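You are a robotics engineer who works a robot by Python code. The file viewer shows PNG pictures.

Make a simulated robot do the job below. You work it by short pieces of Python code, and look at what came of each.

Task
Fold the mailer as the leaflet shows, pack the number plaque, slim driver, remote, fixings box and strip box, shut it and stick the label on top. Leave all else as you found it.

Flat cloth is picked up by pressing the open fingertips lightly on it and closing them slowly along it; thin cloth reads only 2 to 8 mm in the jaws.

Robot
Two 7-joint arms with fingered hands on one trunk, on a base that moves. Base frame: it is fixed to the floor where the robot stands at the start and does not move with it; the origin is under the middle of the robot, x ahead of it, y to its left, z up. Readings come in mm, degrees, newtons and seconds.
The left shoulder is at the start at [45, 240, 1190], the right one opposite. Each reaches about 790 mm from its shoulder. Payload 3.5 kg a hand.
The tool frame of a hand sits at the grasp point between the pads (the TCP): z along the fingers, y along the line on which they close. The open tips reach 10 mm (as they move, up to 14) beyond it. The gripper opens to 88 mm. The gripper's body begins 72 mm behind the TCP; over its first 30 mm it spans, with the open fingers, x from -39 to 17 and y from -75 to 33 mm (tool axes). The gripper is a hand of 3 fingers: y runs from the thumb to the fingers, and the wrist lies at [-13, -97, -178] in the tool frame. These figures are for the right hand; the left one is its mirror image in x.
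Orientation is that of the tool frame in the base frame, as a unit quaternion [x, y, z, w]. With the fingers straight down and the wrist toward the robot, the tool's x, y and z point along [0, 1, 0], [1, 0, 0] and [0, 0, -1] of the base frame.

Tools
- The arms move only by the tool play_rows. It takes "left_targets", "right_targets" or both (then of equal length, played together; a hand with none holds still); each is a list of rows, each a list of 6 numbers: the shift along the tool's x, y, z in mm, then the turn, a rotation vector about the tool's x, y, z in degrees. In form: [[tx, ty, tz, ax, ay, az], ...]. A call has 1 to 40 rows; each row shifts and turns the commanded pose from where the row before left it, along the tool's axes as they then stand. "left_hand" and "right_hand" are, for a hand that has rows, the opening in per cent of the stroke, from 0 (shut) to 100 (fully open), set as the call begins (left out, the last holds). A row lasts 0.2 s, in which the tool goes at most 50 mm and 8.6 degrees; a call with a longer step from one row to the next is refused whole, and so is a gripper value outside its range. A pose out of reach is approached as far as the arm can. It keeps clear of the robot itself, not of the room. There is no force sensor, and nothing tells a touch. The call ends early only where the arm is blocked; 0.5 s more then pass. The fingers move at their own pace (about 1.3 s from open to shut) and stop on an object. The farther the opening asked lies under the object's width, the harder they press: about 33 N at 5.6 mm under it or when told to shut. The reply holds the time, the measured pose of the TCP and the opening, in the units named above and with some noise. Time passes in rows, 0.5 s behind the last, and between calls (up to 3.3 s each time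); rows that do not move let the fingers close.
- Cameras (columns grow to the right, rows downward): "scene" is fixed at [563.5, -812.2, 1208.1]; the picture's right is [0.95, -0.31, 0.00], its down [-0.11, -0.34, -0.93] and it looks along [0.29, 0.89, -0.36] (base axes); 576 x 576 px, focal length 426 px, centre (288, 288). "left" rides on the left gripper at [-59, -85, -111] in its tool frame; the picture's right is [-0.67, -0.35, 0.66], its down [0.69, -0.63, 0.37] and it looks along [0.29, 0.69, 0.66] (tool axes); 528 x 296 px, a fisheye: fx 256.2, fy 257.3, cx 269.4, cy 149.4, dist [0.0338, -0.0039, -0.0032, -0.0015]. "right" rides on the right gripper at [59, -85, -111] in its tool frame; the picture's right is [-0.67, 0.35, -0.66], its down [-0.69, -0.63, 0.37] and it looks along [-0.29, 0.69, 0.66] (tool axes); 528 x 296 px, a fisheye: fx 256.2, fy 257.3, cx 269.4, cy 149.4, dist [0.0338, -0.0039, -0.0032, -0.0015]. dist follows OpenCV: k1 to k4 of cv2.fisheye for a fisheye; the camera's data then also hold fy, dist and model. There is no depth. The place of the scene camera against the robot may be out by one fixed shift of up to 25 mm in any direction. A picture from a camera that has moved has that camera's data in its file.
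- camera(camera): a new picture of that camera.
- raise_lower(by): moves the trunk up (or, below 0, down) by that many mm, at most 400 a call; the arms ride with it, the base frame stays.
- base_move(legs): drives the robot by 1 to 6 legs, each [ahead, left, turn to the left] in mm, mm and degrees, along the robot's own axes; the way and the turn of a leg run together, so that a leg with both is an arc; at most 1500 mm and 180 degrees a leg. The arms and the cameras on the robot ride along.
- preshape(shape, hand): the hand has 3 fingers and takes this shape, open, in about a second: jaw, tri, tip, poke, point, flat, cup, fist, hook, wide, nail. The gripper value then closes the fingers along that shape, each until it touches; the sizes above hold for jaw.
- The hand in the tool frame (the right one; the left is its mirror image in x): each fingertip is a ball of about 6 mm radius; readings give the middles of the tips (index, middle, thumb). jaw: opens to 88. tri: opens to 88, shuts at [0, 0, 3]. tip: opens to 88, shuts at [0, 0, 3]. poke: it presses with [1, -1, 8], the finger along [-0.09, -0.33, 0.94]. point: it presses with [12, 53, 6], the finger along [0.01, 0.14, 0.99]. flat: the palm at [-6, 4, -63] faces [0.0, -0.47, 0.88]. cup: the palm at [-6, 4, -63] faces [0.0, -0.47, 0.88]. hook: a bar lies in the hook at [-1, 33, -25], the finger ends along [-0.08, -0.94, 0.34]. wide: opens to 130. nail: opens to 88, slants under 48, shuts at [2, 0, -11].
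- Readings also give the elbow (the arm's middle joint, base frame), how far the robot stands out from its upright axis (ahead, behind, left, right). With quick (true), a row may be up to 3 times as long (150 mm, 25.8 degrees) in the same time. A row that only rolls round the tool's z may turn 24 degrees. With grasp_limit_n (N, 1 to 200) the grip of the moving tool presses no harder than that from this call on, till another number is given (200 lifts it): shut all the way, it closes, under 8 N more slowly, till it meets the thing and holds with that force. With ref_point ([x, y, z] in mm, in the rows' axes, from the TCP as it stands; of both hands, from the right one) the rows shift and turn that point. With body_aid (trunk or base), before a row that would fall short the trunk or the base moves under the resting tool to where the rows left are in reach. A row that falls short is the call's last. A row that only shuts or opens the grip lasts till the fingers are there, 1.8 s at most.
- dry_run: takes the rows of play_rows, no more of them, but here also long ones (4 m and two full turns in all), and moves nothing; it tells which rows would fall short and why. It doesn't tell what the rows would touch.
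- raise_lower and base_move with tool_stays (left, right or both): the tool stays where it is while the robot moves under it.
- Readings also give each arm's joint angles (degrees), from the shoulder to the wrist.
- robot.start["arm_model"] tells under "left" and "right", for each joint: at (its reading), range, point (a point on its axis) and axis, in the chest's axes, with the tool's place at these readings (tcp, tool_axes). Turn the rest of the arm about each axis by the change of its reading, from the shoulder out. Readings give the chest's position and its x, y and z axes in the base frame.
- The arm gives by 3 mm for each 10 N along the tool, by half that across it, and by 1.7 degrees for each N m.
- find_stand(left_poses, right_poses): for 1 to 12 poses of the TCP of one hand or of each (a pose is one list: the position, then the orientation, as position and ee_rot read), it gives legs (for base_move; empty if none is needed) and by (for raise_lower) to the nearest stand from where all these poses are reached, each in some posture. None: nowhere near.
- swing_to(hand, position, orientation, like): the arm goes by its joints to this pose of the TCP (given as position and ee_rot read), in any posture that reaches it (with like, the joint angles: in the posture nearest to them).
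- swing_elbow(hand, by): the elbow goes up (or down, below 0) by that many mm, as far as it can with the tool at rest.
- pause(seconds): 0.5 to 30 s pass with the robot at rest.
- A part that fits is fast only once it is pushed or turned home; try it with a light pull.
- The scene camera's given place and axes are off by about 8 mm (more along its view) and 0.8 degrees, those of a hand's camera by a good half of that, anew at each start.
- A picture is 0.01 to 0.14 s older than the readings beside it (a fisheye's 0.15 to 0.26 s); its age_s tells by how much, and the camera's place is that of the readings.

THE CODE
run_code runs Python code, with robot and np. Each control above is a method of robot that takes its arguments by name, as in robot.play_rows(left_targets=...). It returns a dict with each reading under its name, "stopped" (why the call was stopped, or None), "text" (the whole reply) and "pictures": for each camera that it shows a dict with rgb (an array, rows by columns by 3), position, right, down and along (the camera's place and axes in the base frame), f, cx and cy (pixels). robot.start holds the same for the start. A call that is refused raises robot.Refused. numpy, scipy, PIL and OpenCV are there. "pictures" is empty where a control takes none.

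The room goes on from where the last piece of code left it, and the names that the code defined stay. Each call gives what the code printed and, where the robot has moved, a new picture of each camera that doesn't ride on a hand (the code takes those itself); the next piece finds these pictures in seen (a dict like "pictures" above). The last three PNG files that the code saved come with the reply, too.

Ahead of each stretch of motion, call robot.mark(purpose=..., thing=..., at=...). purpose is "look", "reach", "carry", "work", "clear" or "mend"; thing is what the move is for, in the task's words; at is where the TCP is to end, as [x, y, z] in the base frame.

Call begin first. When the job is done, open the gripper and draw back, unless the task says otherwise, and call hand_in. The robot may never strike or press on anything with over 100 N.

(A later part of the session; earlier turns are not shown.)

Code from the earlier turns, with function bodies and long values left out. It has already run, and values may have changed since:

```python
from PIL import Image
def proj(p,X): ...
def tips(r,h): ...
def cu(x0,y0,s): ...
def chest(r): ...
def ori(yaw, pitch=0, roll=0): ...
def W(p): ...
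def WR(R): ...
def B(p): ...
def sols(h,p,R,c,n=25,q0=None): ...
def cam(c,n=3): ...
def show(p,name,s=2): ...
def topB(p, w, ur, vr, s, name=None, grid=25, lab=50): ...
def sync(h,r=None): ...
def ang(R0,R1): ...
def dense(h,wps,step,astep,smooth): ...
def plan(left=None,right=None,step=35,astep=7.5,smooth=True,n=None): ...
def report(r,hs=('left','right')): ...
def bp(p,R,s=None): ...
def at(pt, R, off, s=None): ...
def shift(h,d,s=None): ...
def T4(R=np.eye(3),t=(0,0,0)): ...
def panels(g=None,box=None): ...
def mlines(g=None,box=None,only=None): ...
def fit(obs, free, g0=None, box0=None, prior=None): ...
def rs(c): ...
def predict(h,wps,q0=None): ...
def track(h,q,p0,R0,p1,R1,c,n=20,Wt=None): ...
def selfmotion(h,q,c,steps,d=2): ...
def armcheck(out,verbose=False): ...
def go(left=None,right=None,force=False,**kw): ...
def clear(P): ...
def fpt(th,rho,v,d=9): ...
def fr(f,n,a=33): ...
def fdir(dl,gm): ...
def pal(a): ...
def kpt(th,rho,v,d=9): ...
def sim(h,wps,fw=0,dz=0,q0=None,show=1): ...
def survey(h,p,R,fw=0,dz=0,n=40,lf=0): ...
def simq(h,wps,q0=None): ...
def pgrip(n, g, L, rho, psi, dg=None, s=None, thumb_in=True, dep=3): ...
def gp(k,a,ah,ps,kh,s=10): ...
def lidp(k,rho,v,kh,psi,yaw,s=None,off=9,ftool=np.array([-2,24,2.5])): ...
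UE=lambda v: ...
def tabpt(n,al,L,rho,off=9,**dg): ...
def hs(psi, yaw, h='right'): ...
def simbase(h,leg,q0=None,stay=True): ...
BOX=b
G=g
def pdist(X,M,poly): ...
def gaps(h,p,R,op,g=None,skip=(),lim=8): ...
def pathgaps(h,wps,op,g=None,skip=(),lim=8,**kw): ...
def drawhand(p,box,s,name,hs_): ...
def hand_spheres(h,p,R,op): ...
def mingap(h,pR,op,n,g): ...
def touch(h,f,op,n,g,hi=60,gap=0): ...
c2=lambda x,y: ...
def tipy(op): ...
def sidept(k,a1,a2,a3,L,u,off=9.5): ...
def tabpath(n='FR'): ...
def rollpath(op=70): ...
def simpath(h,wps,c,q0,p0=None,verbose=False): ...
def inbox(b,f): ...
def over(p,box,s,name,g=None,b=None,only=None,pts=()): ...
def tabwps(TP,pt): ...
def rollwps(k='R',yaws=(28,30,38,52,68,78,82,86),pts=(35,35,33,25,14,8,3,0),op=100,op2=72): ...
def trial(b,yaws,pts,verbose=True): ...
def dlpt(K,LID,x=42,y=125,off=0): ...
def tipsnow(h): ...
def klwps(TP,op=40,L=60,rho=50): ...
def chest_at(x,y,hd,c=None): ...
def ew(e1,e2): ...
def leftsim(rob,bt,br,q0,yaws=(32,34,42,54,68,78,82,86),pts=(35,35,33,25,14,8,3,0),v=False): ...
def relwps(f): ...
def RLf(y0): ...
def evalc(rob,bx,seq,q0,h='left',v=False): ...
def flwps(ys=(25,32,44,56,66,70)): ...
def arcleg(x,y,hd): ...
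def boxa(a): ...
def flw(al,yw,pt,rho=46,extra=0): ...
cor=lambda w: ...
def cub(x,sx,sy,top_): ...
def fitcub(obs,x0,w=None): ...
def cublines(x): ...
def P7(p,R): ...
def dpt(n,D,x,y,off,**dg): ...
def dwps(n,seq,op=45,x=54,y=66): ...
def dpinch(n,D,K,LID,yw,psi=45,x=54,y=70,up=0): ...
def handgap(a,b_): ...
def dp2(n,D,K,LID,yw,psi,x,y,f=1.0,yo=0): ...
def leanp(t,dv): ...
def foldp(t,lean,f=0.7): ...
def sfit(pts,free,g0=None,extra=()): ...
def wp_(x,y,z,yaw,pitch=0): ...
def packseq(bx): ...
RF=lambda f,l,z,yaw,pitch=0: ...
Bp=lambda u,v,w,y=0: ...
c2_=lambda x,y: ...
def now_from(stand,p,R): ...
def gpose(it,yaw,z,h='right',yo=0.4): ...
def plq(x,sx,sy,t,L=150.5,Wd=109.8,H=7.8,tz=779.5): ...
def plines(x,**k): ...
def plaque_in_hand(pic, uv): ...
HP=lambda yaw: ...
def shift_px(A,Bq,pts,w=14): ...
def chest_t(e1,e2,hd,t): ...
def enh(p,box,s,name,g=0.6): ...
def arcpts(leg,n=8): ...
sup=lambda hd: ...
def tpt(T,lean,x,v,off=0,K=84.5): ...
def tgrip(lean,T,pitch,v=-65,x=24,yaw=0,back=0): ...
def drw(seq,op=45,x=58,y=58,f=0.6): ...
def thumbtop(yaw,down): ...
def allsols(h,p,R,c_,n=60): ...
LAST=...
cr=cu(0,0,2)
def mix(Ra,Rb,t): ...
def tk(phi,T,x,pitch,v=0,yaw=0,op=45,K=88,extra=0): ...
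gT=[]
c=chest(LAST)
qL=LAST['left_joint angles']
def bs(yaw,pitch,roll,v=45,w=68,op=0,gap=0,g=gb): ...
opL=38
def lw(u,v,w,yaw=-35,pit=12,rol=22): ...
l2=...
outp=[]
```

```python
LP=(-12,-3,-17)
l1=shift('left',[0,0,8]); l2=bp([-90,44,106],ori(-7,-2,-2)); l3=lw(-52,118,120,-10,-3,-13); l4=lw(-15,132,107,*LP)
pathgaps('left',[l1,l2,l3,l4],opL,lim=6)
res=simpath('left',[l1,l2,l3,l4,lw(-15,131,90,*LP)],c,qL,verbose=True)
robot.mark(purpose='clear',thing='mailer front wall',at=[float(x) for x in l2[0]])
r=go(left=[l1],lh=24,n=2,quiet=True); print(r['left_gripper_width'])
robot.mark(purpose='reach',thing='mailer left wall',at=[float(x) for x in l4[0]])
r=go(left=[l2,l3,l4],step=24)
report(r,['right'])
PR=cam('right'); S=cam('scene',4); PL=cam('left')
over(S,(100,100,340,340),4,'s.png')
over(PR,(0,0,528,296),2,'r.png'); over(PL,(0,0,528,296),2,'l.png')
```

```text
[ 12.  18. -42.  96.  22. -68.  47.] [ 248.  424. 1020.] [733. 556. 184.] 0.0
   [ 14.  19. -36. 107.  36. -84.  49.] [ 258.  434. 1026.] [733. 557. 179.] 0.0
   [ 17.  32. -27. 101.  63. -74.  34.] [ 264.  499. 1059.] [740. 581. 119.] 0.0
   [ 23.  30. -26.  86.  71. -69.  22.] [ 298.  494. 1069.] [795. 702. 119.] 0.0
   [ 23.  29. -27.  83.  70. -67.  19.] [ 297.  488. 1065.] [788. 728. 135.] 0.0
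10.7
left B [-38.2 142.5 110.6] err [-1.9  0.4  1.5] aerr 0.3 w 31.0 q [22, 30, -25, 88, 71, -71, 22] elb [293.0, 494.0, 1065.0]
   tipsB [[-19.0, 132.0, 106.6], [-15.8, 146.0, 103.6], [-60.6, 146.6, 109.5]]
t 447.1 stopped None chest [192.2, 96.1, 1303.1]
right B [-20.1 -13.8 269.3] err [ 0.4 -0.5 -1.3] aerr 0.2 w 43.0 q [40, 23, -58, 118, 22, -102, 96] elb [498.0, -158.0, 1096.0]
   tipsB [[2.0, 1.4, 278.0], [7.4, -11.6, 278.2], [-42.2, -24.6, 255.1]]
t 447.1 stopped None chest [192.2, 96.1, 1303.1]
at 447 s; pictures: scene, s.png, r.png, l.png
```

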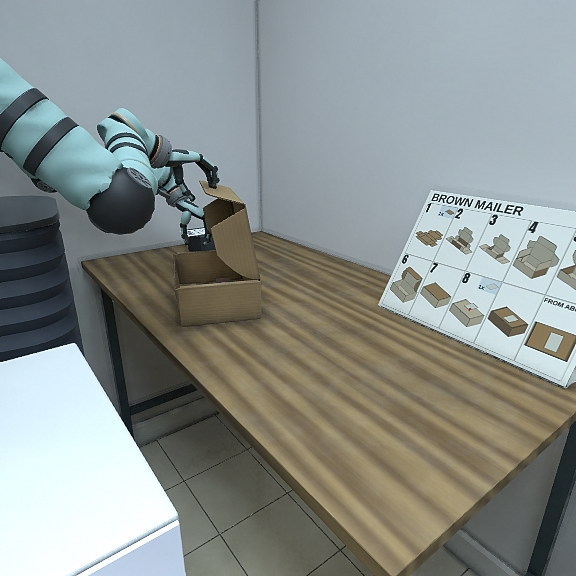

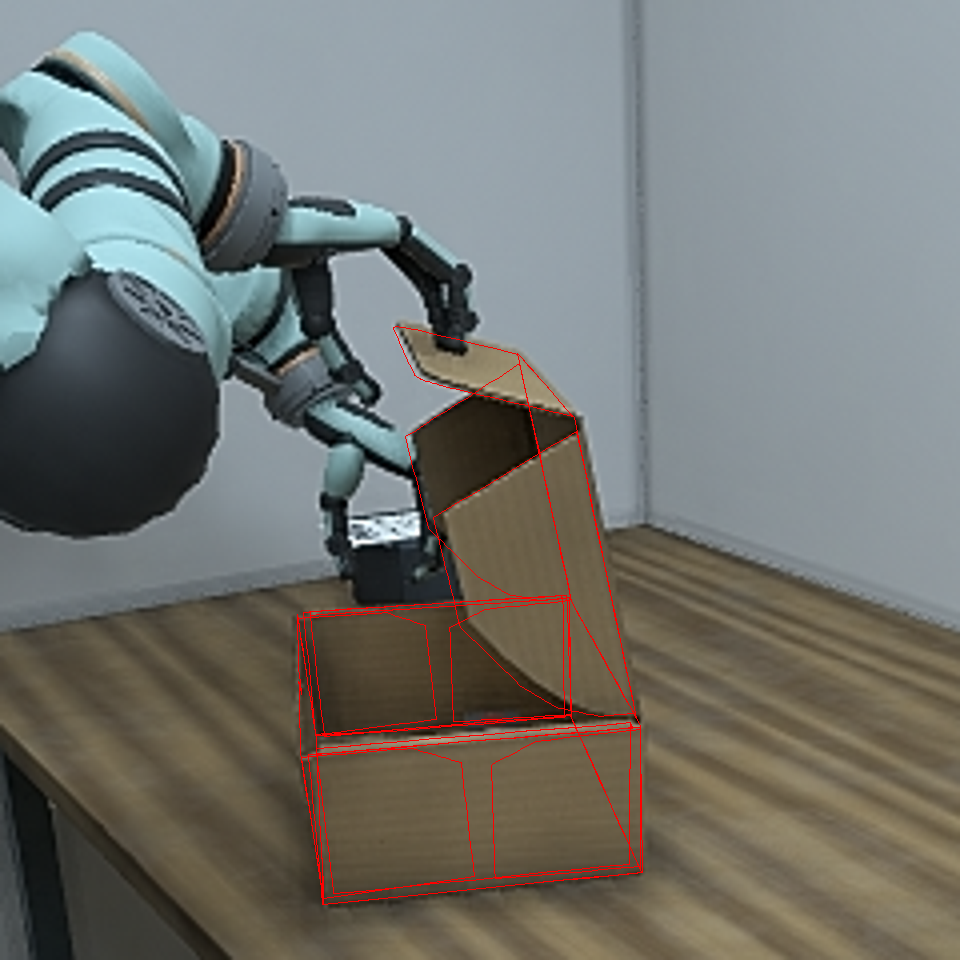

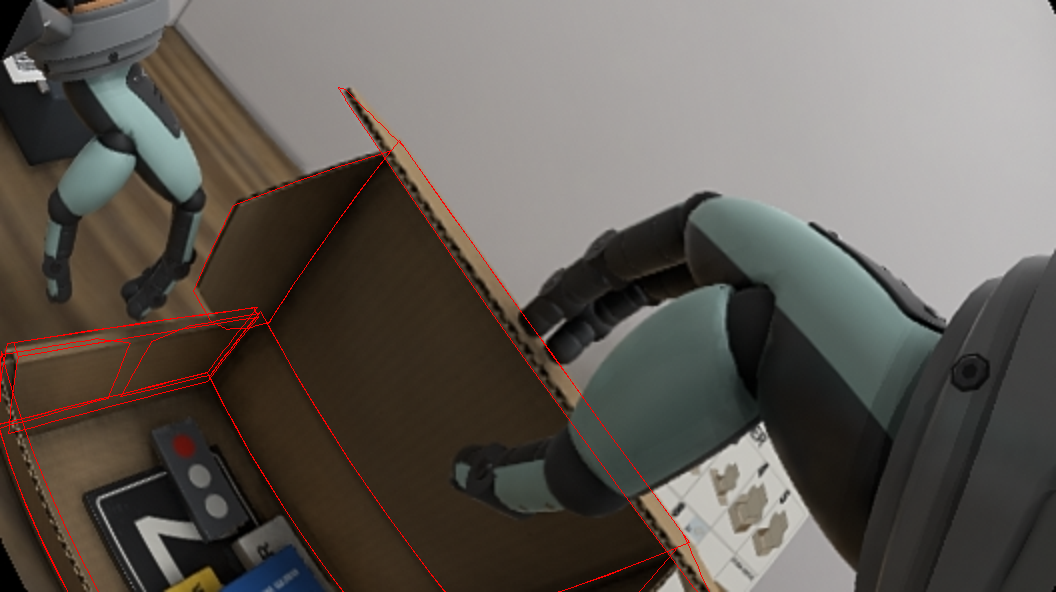

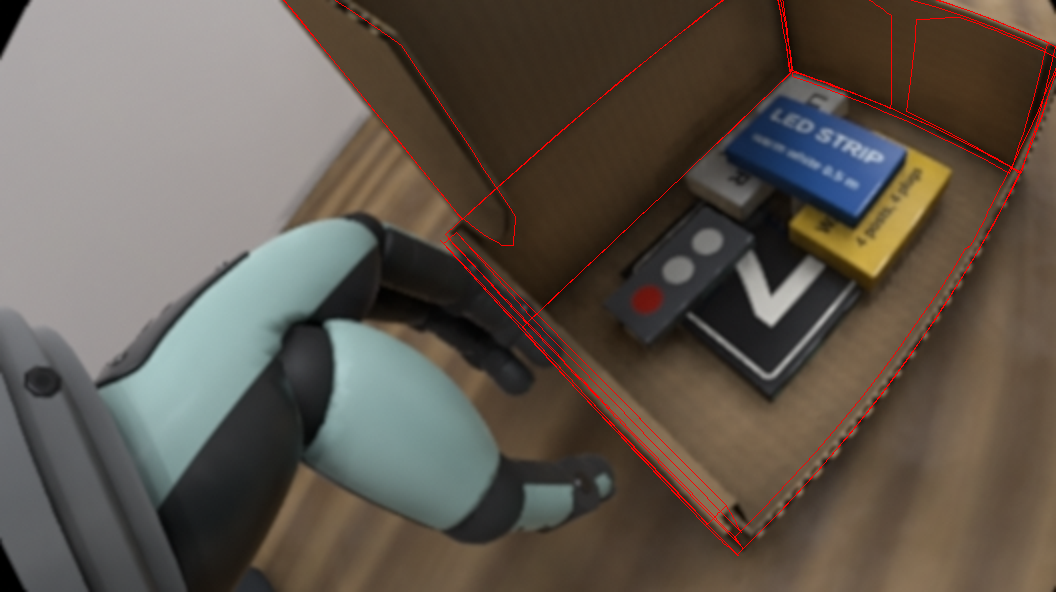

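```python
PL=cam('left',6)
im=Image.fromarray(PL['rgb']).crop((210,100,390,290)).resize((900,950),Image.BICUBIC)
arr=np.clip((np.array(im)/255.)**0.6*255*1.15,0,255).astype(np.uint8); im=Image.fromarray(arr)
from PIL import ImageDraw
d=ImageDraw.Draw(im)
for v,col in ((124,'red'),(135,'lime')):
    for u in range(-80,90,20):
        x,y=proj(PL,W([u,v,89.5])); d.ellipse([(x-210+.5)*5-2,(y-100+.5)*5-2,(x-210+.5)*5+2,(y-100+.5)*5+2],fill=col)
for t in tips(LAST,'left'):
    x,y=proj(PL,t); d.ellipse([(x-210+.5)*5-3,(y-100+.5)*5-3,(x-210+.5)*5+3,(y-100+.5)*5+3],fill='yellow')
im.save('l.png'); print(B(PL['position']))
```

```text
[-110.74664514  131.53863623  235.73747459]
at 447 s; pictures: l.png
```

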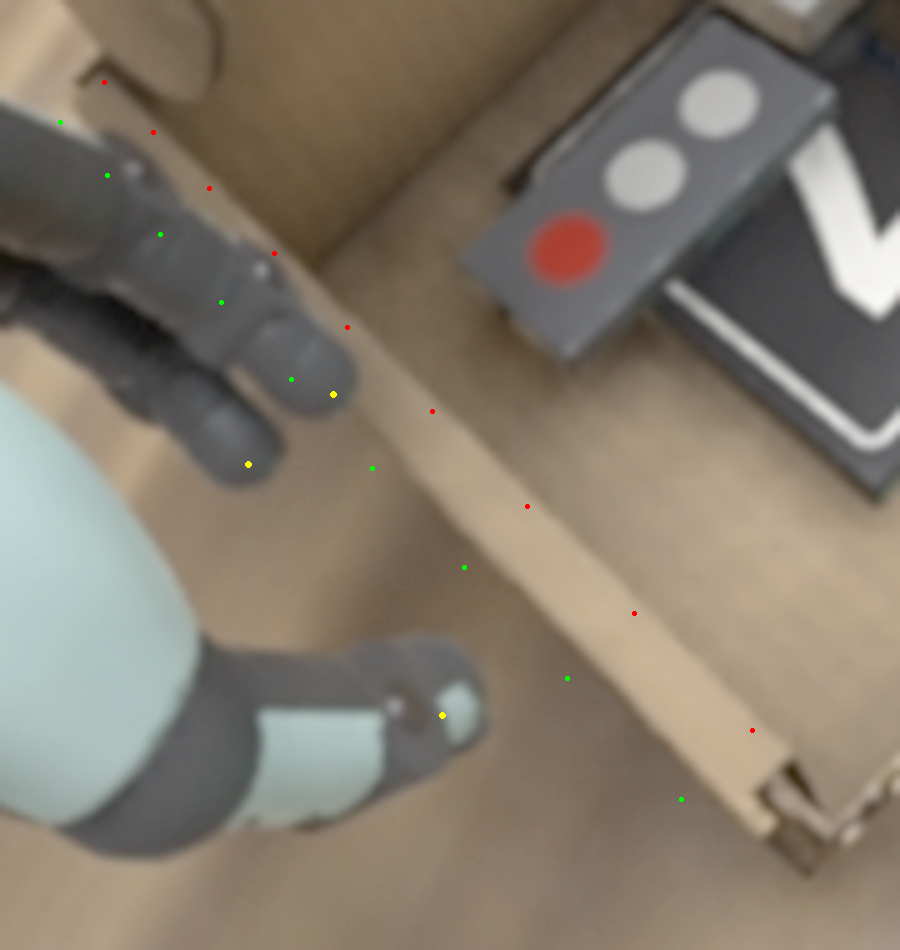

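```python
seq=[(62,68,59,28,90,10,30),(46,72,57,33,90,20,33),(40,88,55,43,90,22,33),(34,103,53,52,89,22,33),(28,108,52,56,89,22,33),(23,106,51,58,89,22,33)]
wT=[];gT=[]
for phi,T,x,pit,K,v,yw in seq:
    w,g,of=tk(phi,T,x,pit,v=v,yaw=yw,K=K,op=49); wT.append(w); gT.append(g)
lp=lw(-14,128.8,88.5,-12,-3,-18)
for g in gT: print(gaps('left',*lw(-14,128.8,95,-12,-3,-18),opL,g,skip=('L1','L2','L3'),lim=8))
res=simpath('right',wT,chest(LAST),LAST['right_joint angles'],verbose=True)
robot.mark(purpose='work',thing='mailer lid',at=[float(x) for x in wT[1][0]])
r=go(left=[lw(-15,129,98,-12,-3,-18),lp],right=wT[:2],step=18)
G.update(gT[1])
PR=cam('right'); S=cam('scene',4); PL=cam('left')
over(S,(100,140,340,340),4.5,'s.png')
over(PR,(0,0,528,296),2,'r.png'); over(PL,(0,0,528,296),2,'l.png')
```

```text
['DL:index2 6']
['DL:index1 5']
['DL:index1 4']
['DL:index1 4']
['LID:index1 5', 'DL:index1 3']
['LID:index1 4', 'DL:index2 2']
   [ 36.  22. -68. 118.  10. -97.  99.] [ 479. -164. 1076.] [176. 434. 541.] 0.0
   [ 33.  22. -79. 113.  -7. -90. 106.] [ 461. -166. 1063.] [162. 413. 530.] 0.0
   [ 31.  20. -85. 102. -27. -85. 119.] [ 448. -164. 1053.] [156. 397. 529.] 0.0
   [ 30.  17. -89.  88. -42. -84. 133.] [ 436. -151. 1045.] [156. 392. 529.] 0.0
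   [ 28.  14. -90.  79. -49. -85. 141.] [ 426. -139. 1038.] [160. 391. 532.] 0.0
   [ 27.  12. -91.  73. -53. -86. 147.] [ 417. -129. 1034.] [167. 391. 531.] 0.0
left B [-34.4 138.   96.9] err [ 0.9 -1.   6.4] aerr 0.7 w 31.9 q [22, 28, -25, 84, 71, -68, 19] elb [294.0, 484.0, 1062.0]
   tipsB [[-17.1, 128.8, 95.9], [-12.0, 141.3, 90.0], [-56.8, 141.9, 95.6]]
right B [-108.     8.7  180.7] err [ 0.4  0.5 -0.9] aerr 0.1 w 41.3 q [34, 22, -79, 112, -6, -90, 107] elb [465.0, -164.0, 1065.0]
   tipsB [[-90.3, 27.3, 193.0], [-83.1, 13.9, 191.6], [-126.6, -3.7, 163.2]]
t 449.2 stopped None chest [189.7, 95.6, 1303.3]
at 449 s; pictures: scene, s.png, r.png, l.png
```

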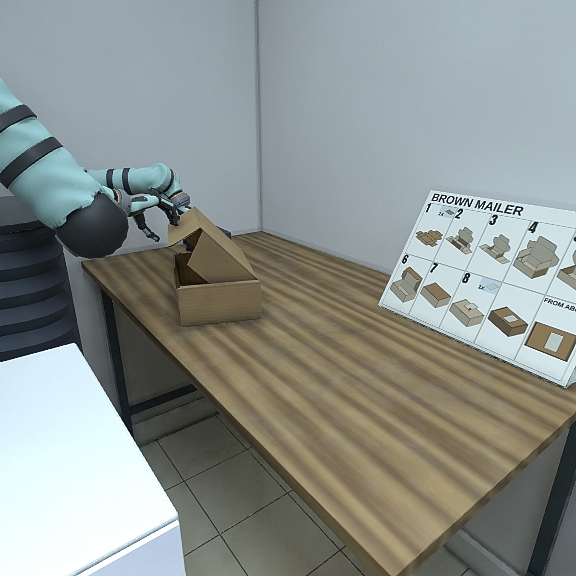

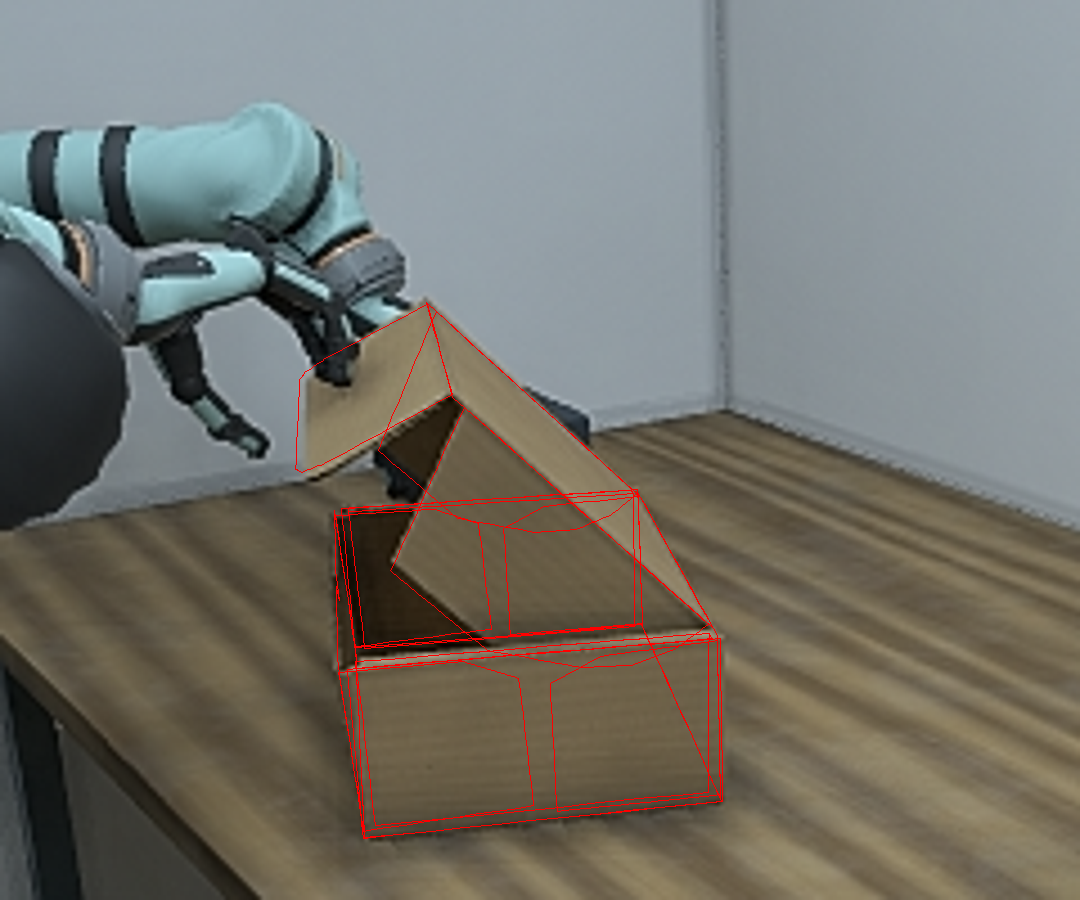

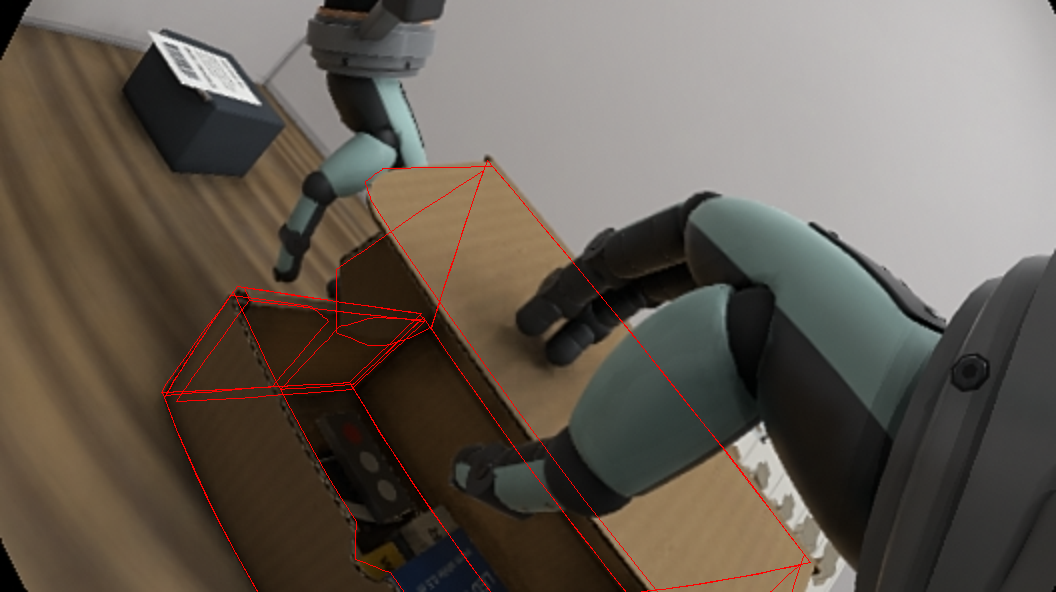

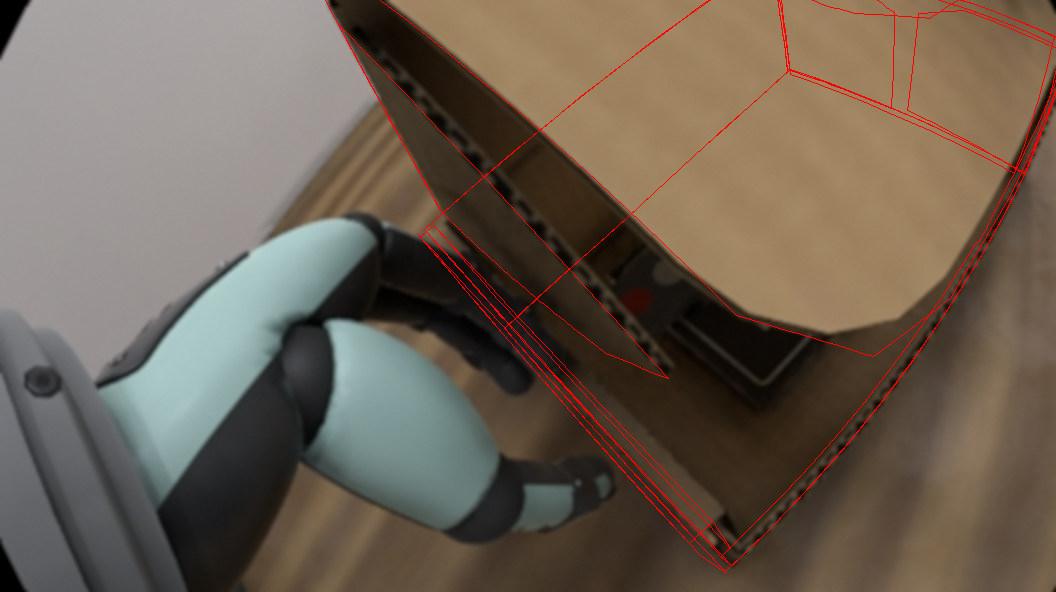

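```python
r=go(right=wT[2:4],step=12,astep=5)
report(r,['left'])
G.update(gT[3])
PR=cam('right'); S=cam('scene',4); PL=cam('left')
over(S,(130,190,290,340),6,'s.png')
over(PR,(0,0,528,296),2,'r.png'); over(PL,(0,0,528,296),2,'l.png')
```

```text
right B [-101.3   15.2  117.2] err [-2.1  2.   0.2] aerr 0.4 w 42.9 q [30, 17, -89, 88, -42, -85, 134] elb [438.0, -147.0, 1042.0]
   tipsB [[-88.1, 30.9, 137.1], [-80.1, 18.4, 136.7], [-114.0, 6.6, 93.3]]
t 450.9 stopped None chest [187.6, 95.3, 1304.0]
left B [-37.7 137.6  97.9] err [-2.4 -1.4  7.4] aerr 0.8 w 31.9 q [22, 28, -25, 84, 71, -68, 19] elb [298.0, 485.0, 1061.0]
   tipsB [[-19.0, 127.7, 96.2], [-15.2, 140.9, 91.0], [-60.1, 141.6, 96.6]]
t 450.9 stopped None chest [187.6, 95.3, 1304.0]
at 451 s; pictures: scene, s.png, r.png, l.png
```

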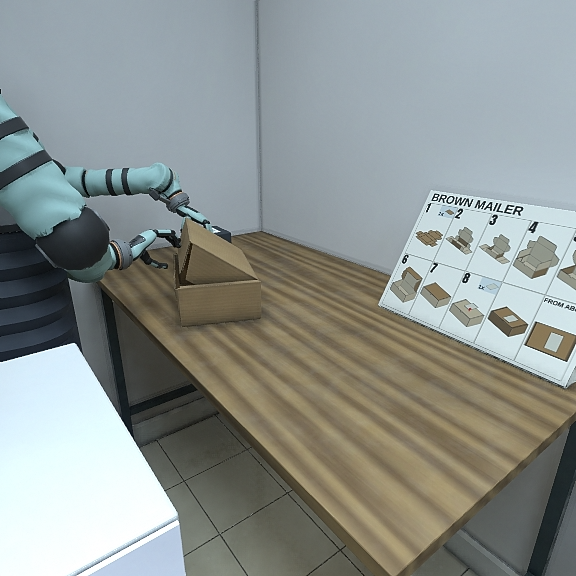

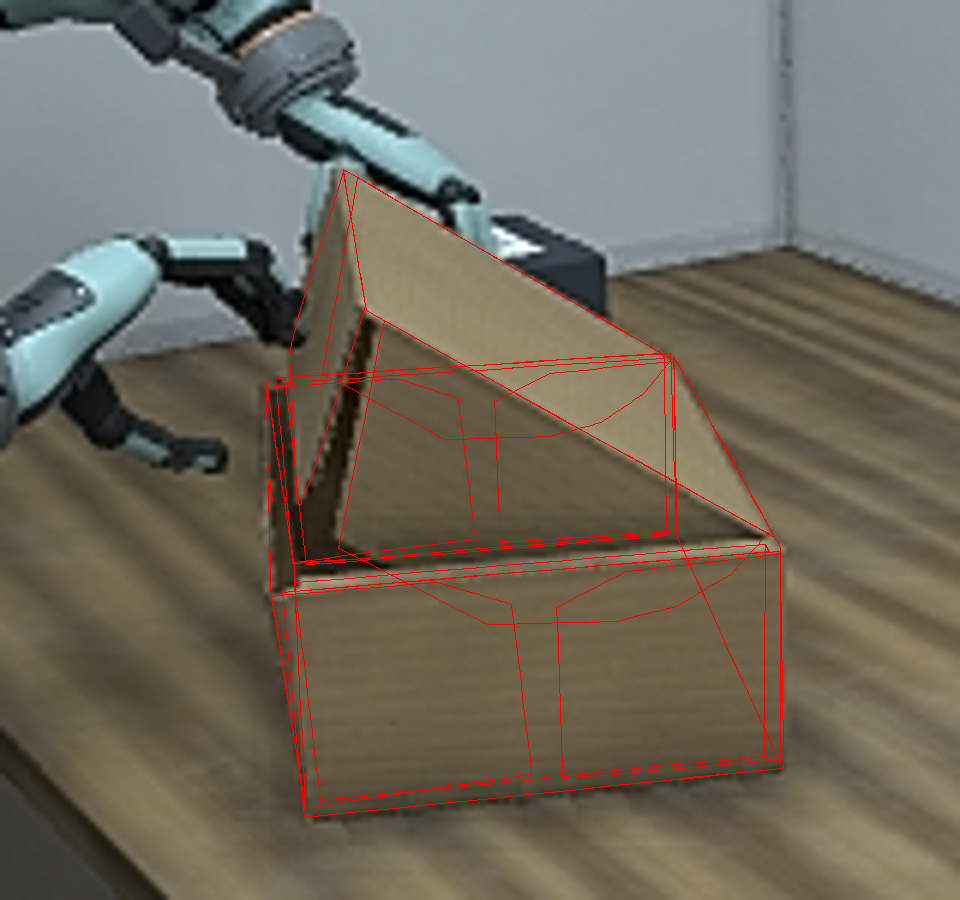

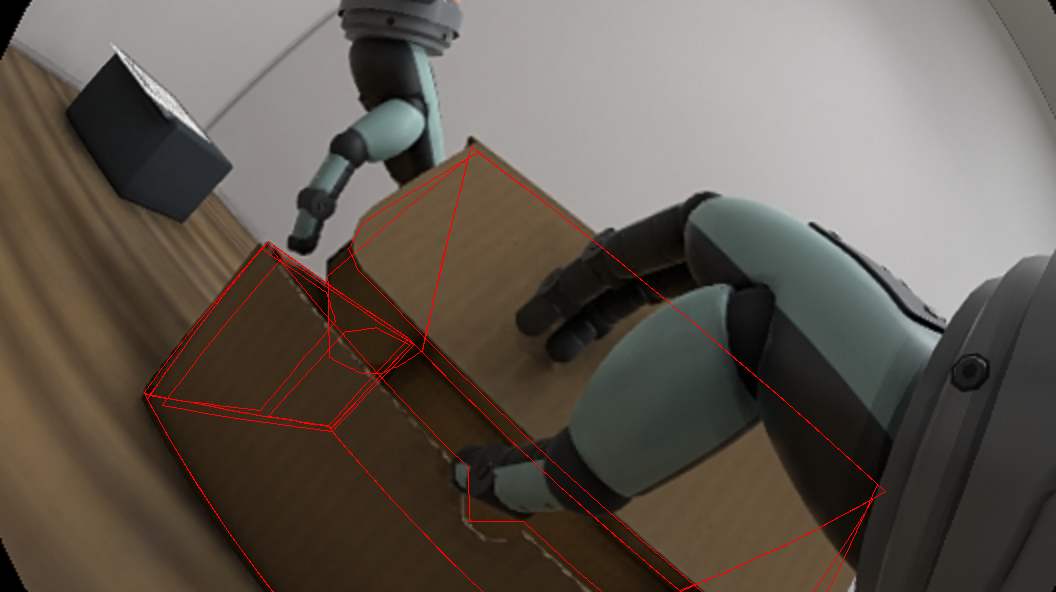

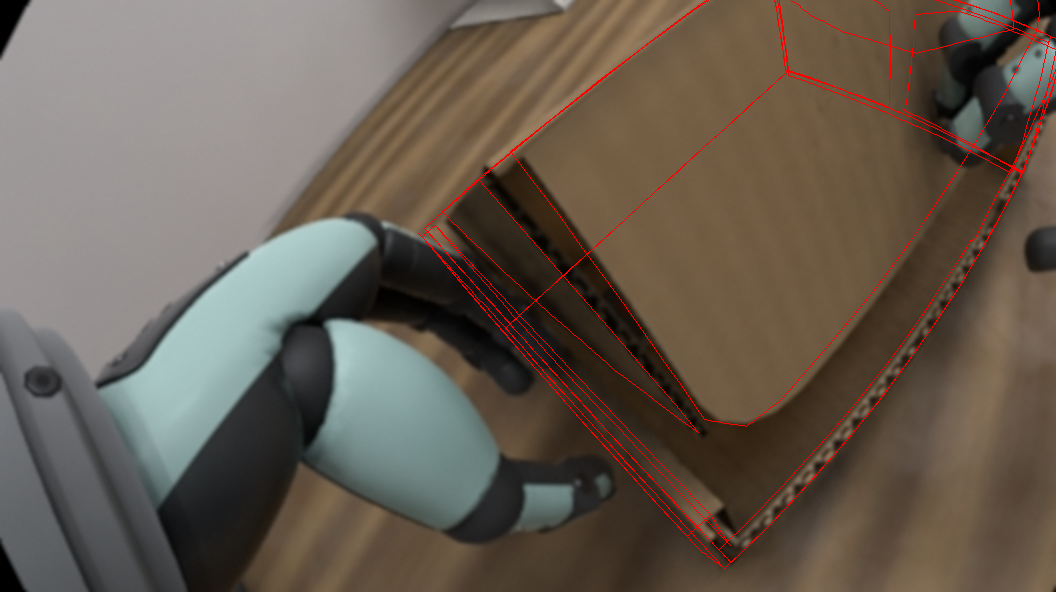

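```python
w5,g5,_=tk(28,105,52,55,v=22,yaw=33,K=89,op=49); w6,g6,_=tk(22.5,103,51,57,v=22,yaw=33,K=89,op=49)
print(B(w5[0]).round(1),B(w6[0]).round(1),tpt(105,-62,81,0,K=89).round(),tpt(103,-67.5,81,0,K=89).round(),gaps('right',*w6,49,g6,lim=12))
r=go(right=[w5,w6],step=10,astep=5)
report(r,['left'])
G.update(g6)
PR=cam('right'); S=cam('scene',4); PL=cam('left')
over(S,(130,190,290,340),6,'s.png')
over(PR,(0,0,528,296),2,'r.png'); over(PL,(0,0,528,296),2,'l.png')
```

```text
[-100.7   13.9   98. ] [-103.8   14.3   82.3] [-79.   0.  88.] [-81.   0.  73.] ['F:index3 8', 'T:middle3 -1']
right B [-105.9   15.4   82.5] err [-2.1  1.1  0.2] aerr 0.4 w 41.8 q [27, 12, -91, 74, -52, -86, 145] elb [414.0, -128.0, 1033.0]
   tipsB [[-94.4, 30.1, 104.1], [-85.3, 17.7, 103.7], [-116.7, 7.9, 57.3]]
t 452.2 stopped None chest [187.4, 95.4, 1304.0]
left B [-38.1 137.7  98.1] err [-2.8 -1.2  7.6] aerr 0.9 w 32.0 q [22, 28, -25, 85, 71, -68, 19] elb [298.0, 485.0, 1061.0]
   tipsB [[-19.3, 127.1, 96.2], [-15.6, 141.0, 91.2], [-60.5, 141.8, 96.8]]
t 452.2 stopped None chest [187.4, 95.4, 1304.0]
at 452 s; pictures: scene, s.png, r.png, l.png
```

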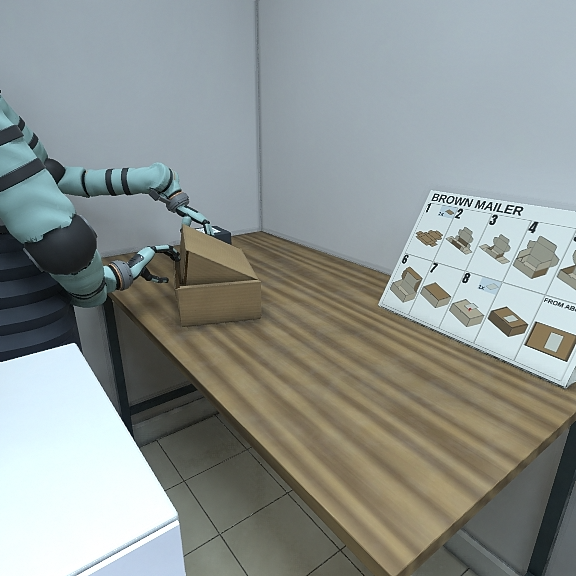

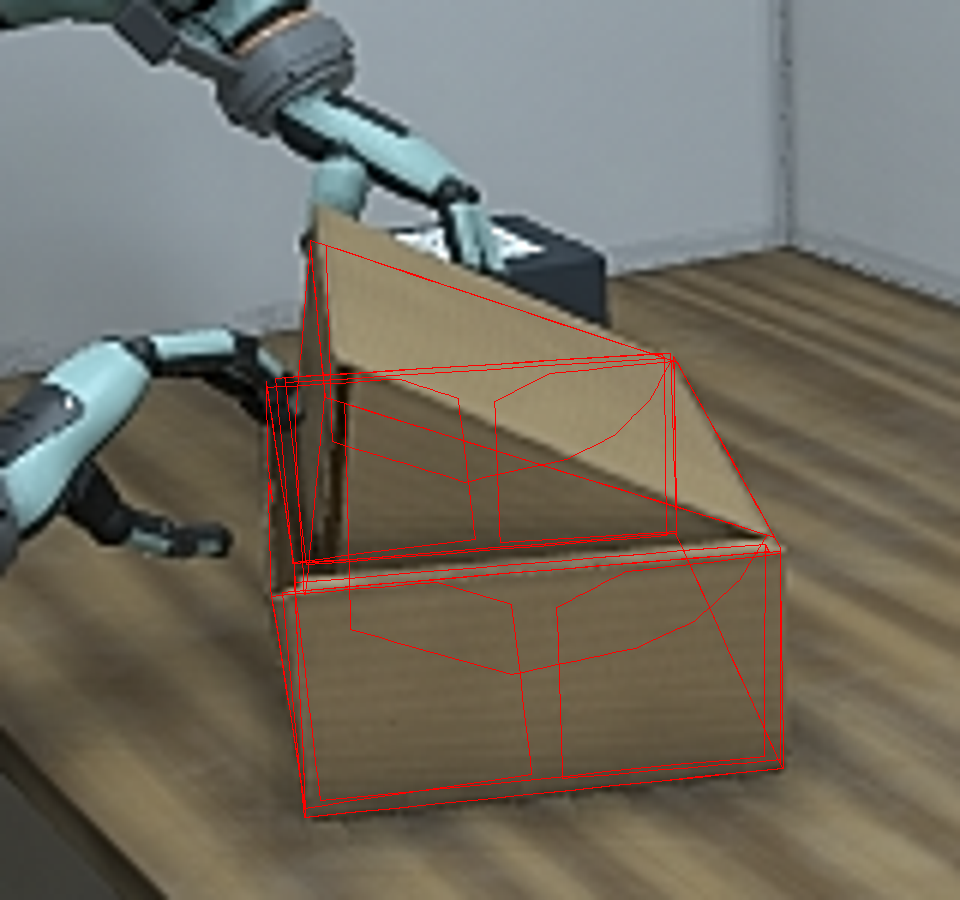

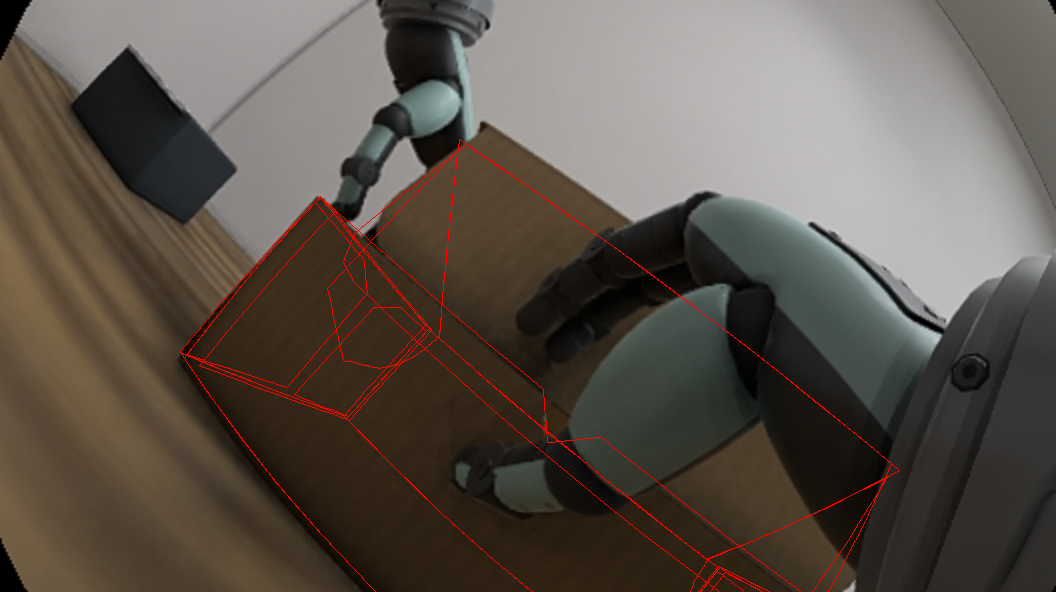

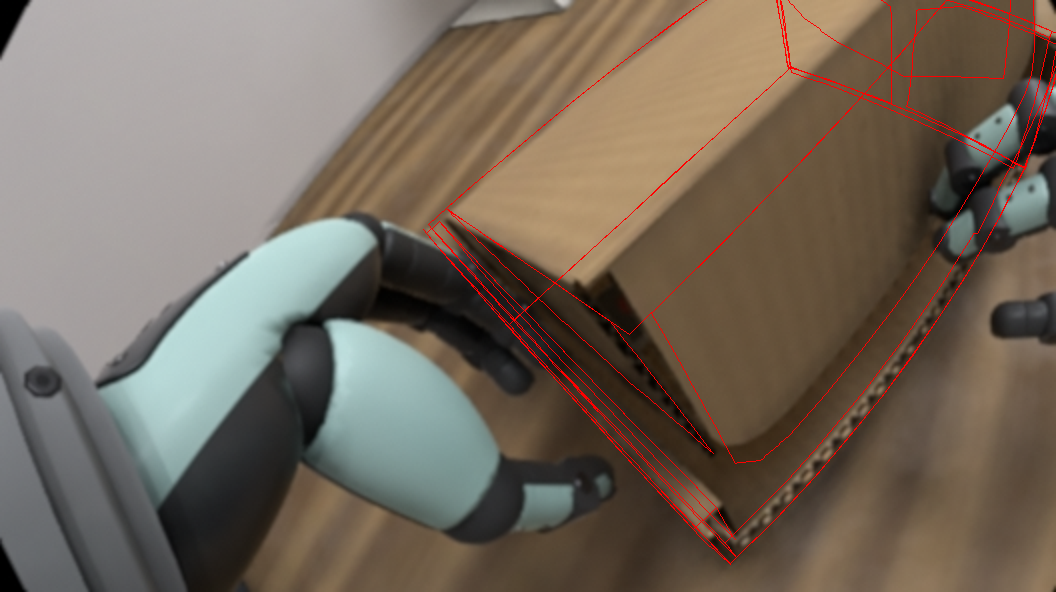

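```python
PR=cam('right',6); S=cam('scene',8); PL=cam('left',6)
cs6=cu(130,190,6)
obs=[(S,'LID',1,*cs6(336,366)),(S,'LID',2,*cs6(317,209)),(PL,'LID',2,*cr(578,282)),(PL,'T',7,*cr(610,272)),(PR,'LID',2,*cr(484,124)),(PL,'T',5,*cr(735,447))]
g,b=fit(obs,['LID','T','K'],G,BOX)
phi=180-g['K']-g['LID']; print(phi,tpt(g['T'],phi-90,81,0,K=g['K']))
def gam(p,box,s,name,ga=0.6):
    im=Image.fromarray(p['rgb']).crop(box); im=im.resize((int(im.width*s),int(im.height*s)),Image.BICUBIC)
    Image.fromarray(np.clip((np.array(im)/255.)**ga*255*1.2,0,255).astype(np.uint8)).save(name)
gam(PL,(200,70,480,296),4,'l.png'); gam(PR,(130,50,460,296),3.5,'r.png'); gam(S,(165,215,275,305),10,'s.png')
```

```text
res [0.5, 0.4, 0.7, 1.3, 5.0, 0.2, 0.9, -5.8, -4.0, 4.6, 4.4, -5.2]
{'LID': np.float64(65.3), 'T': np.float64(107.1), 'K': np.float64(88.5)} [673.5 201.5 782. ] -3.5 {}
26.228204316204796 [-7.55378222e+01  3.27207119e-15  8.26338376e+01]
at 452 s; pictures: l.png, r.png, s.png
```

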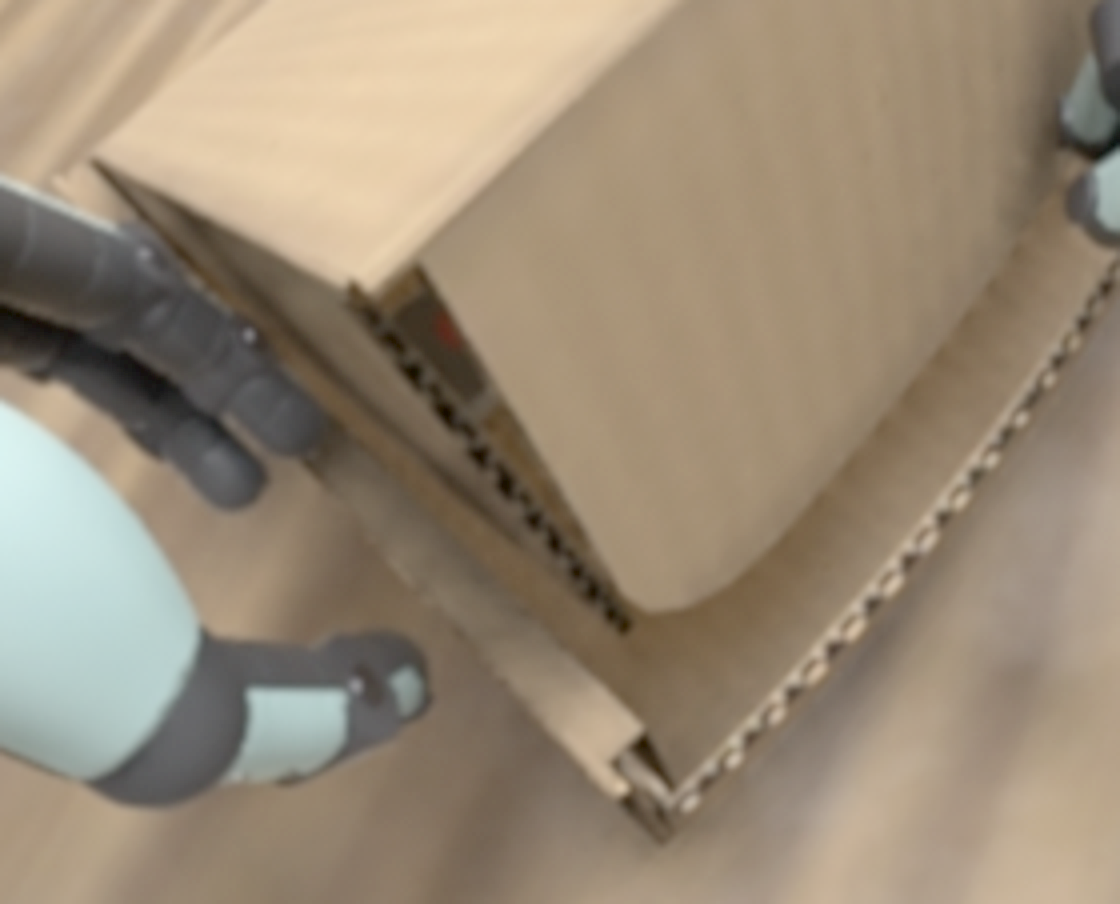

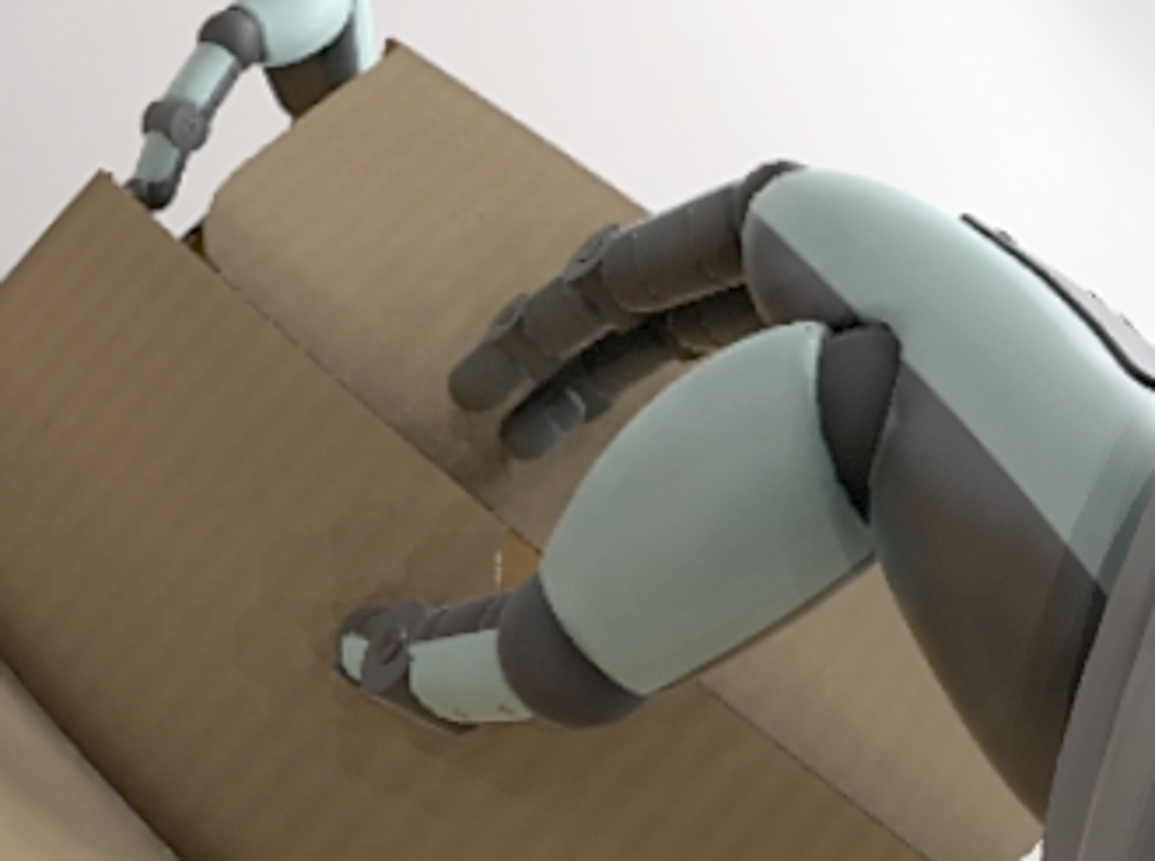

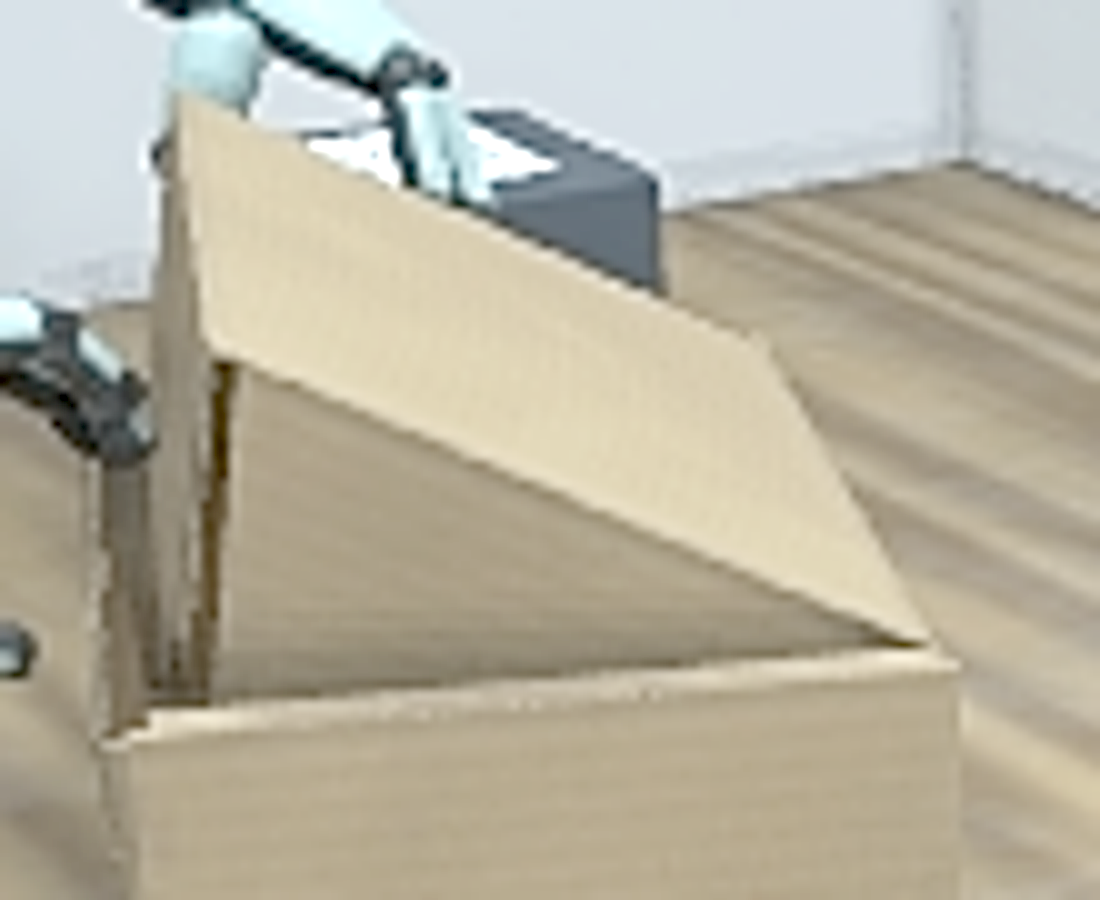

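```python
r=go(right=[shift('right',[-6,0,-4])],n=2)
PR=cam('right'); S=cam('scene',6); PL=cam('left')
gam(PL,(200,70,480,296),4,'l.png'); gam(PR,(130,50,460,296),3.5,'r.png'); over(S,(130,190,290,340),6,'s.png',g=dict(G,LID=67,K=88.5,T=101))
```

```text
right B [-112.2   15.5   78.9] err [-2.3  1.2  0.6] aerr 0.5 w 43.0 q [27, 11, -92, 73, -51, -87, 146] elb [417.0, -127.0, 1032.0]
   tipsB [[-100.6, 30.1, 100.5], [-91.6, 16.4, 99.7], [-123.0, 8.0, 53.7]]
t 453.1 stopped None chest [187.5, 95.2, 1304.1]
at 453 s; pictures: scene, l.png, r.png, s.png
```

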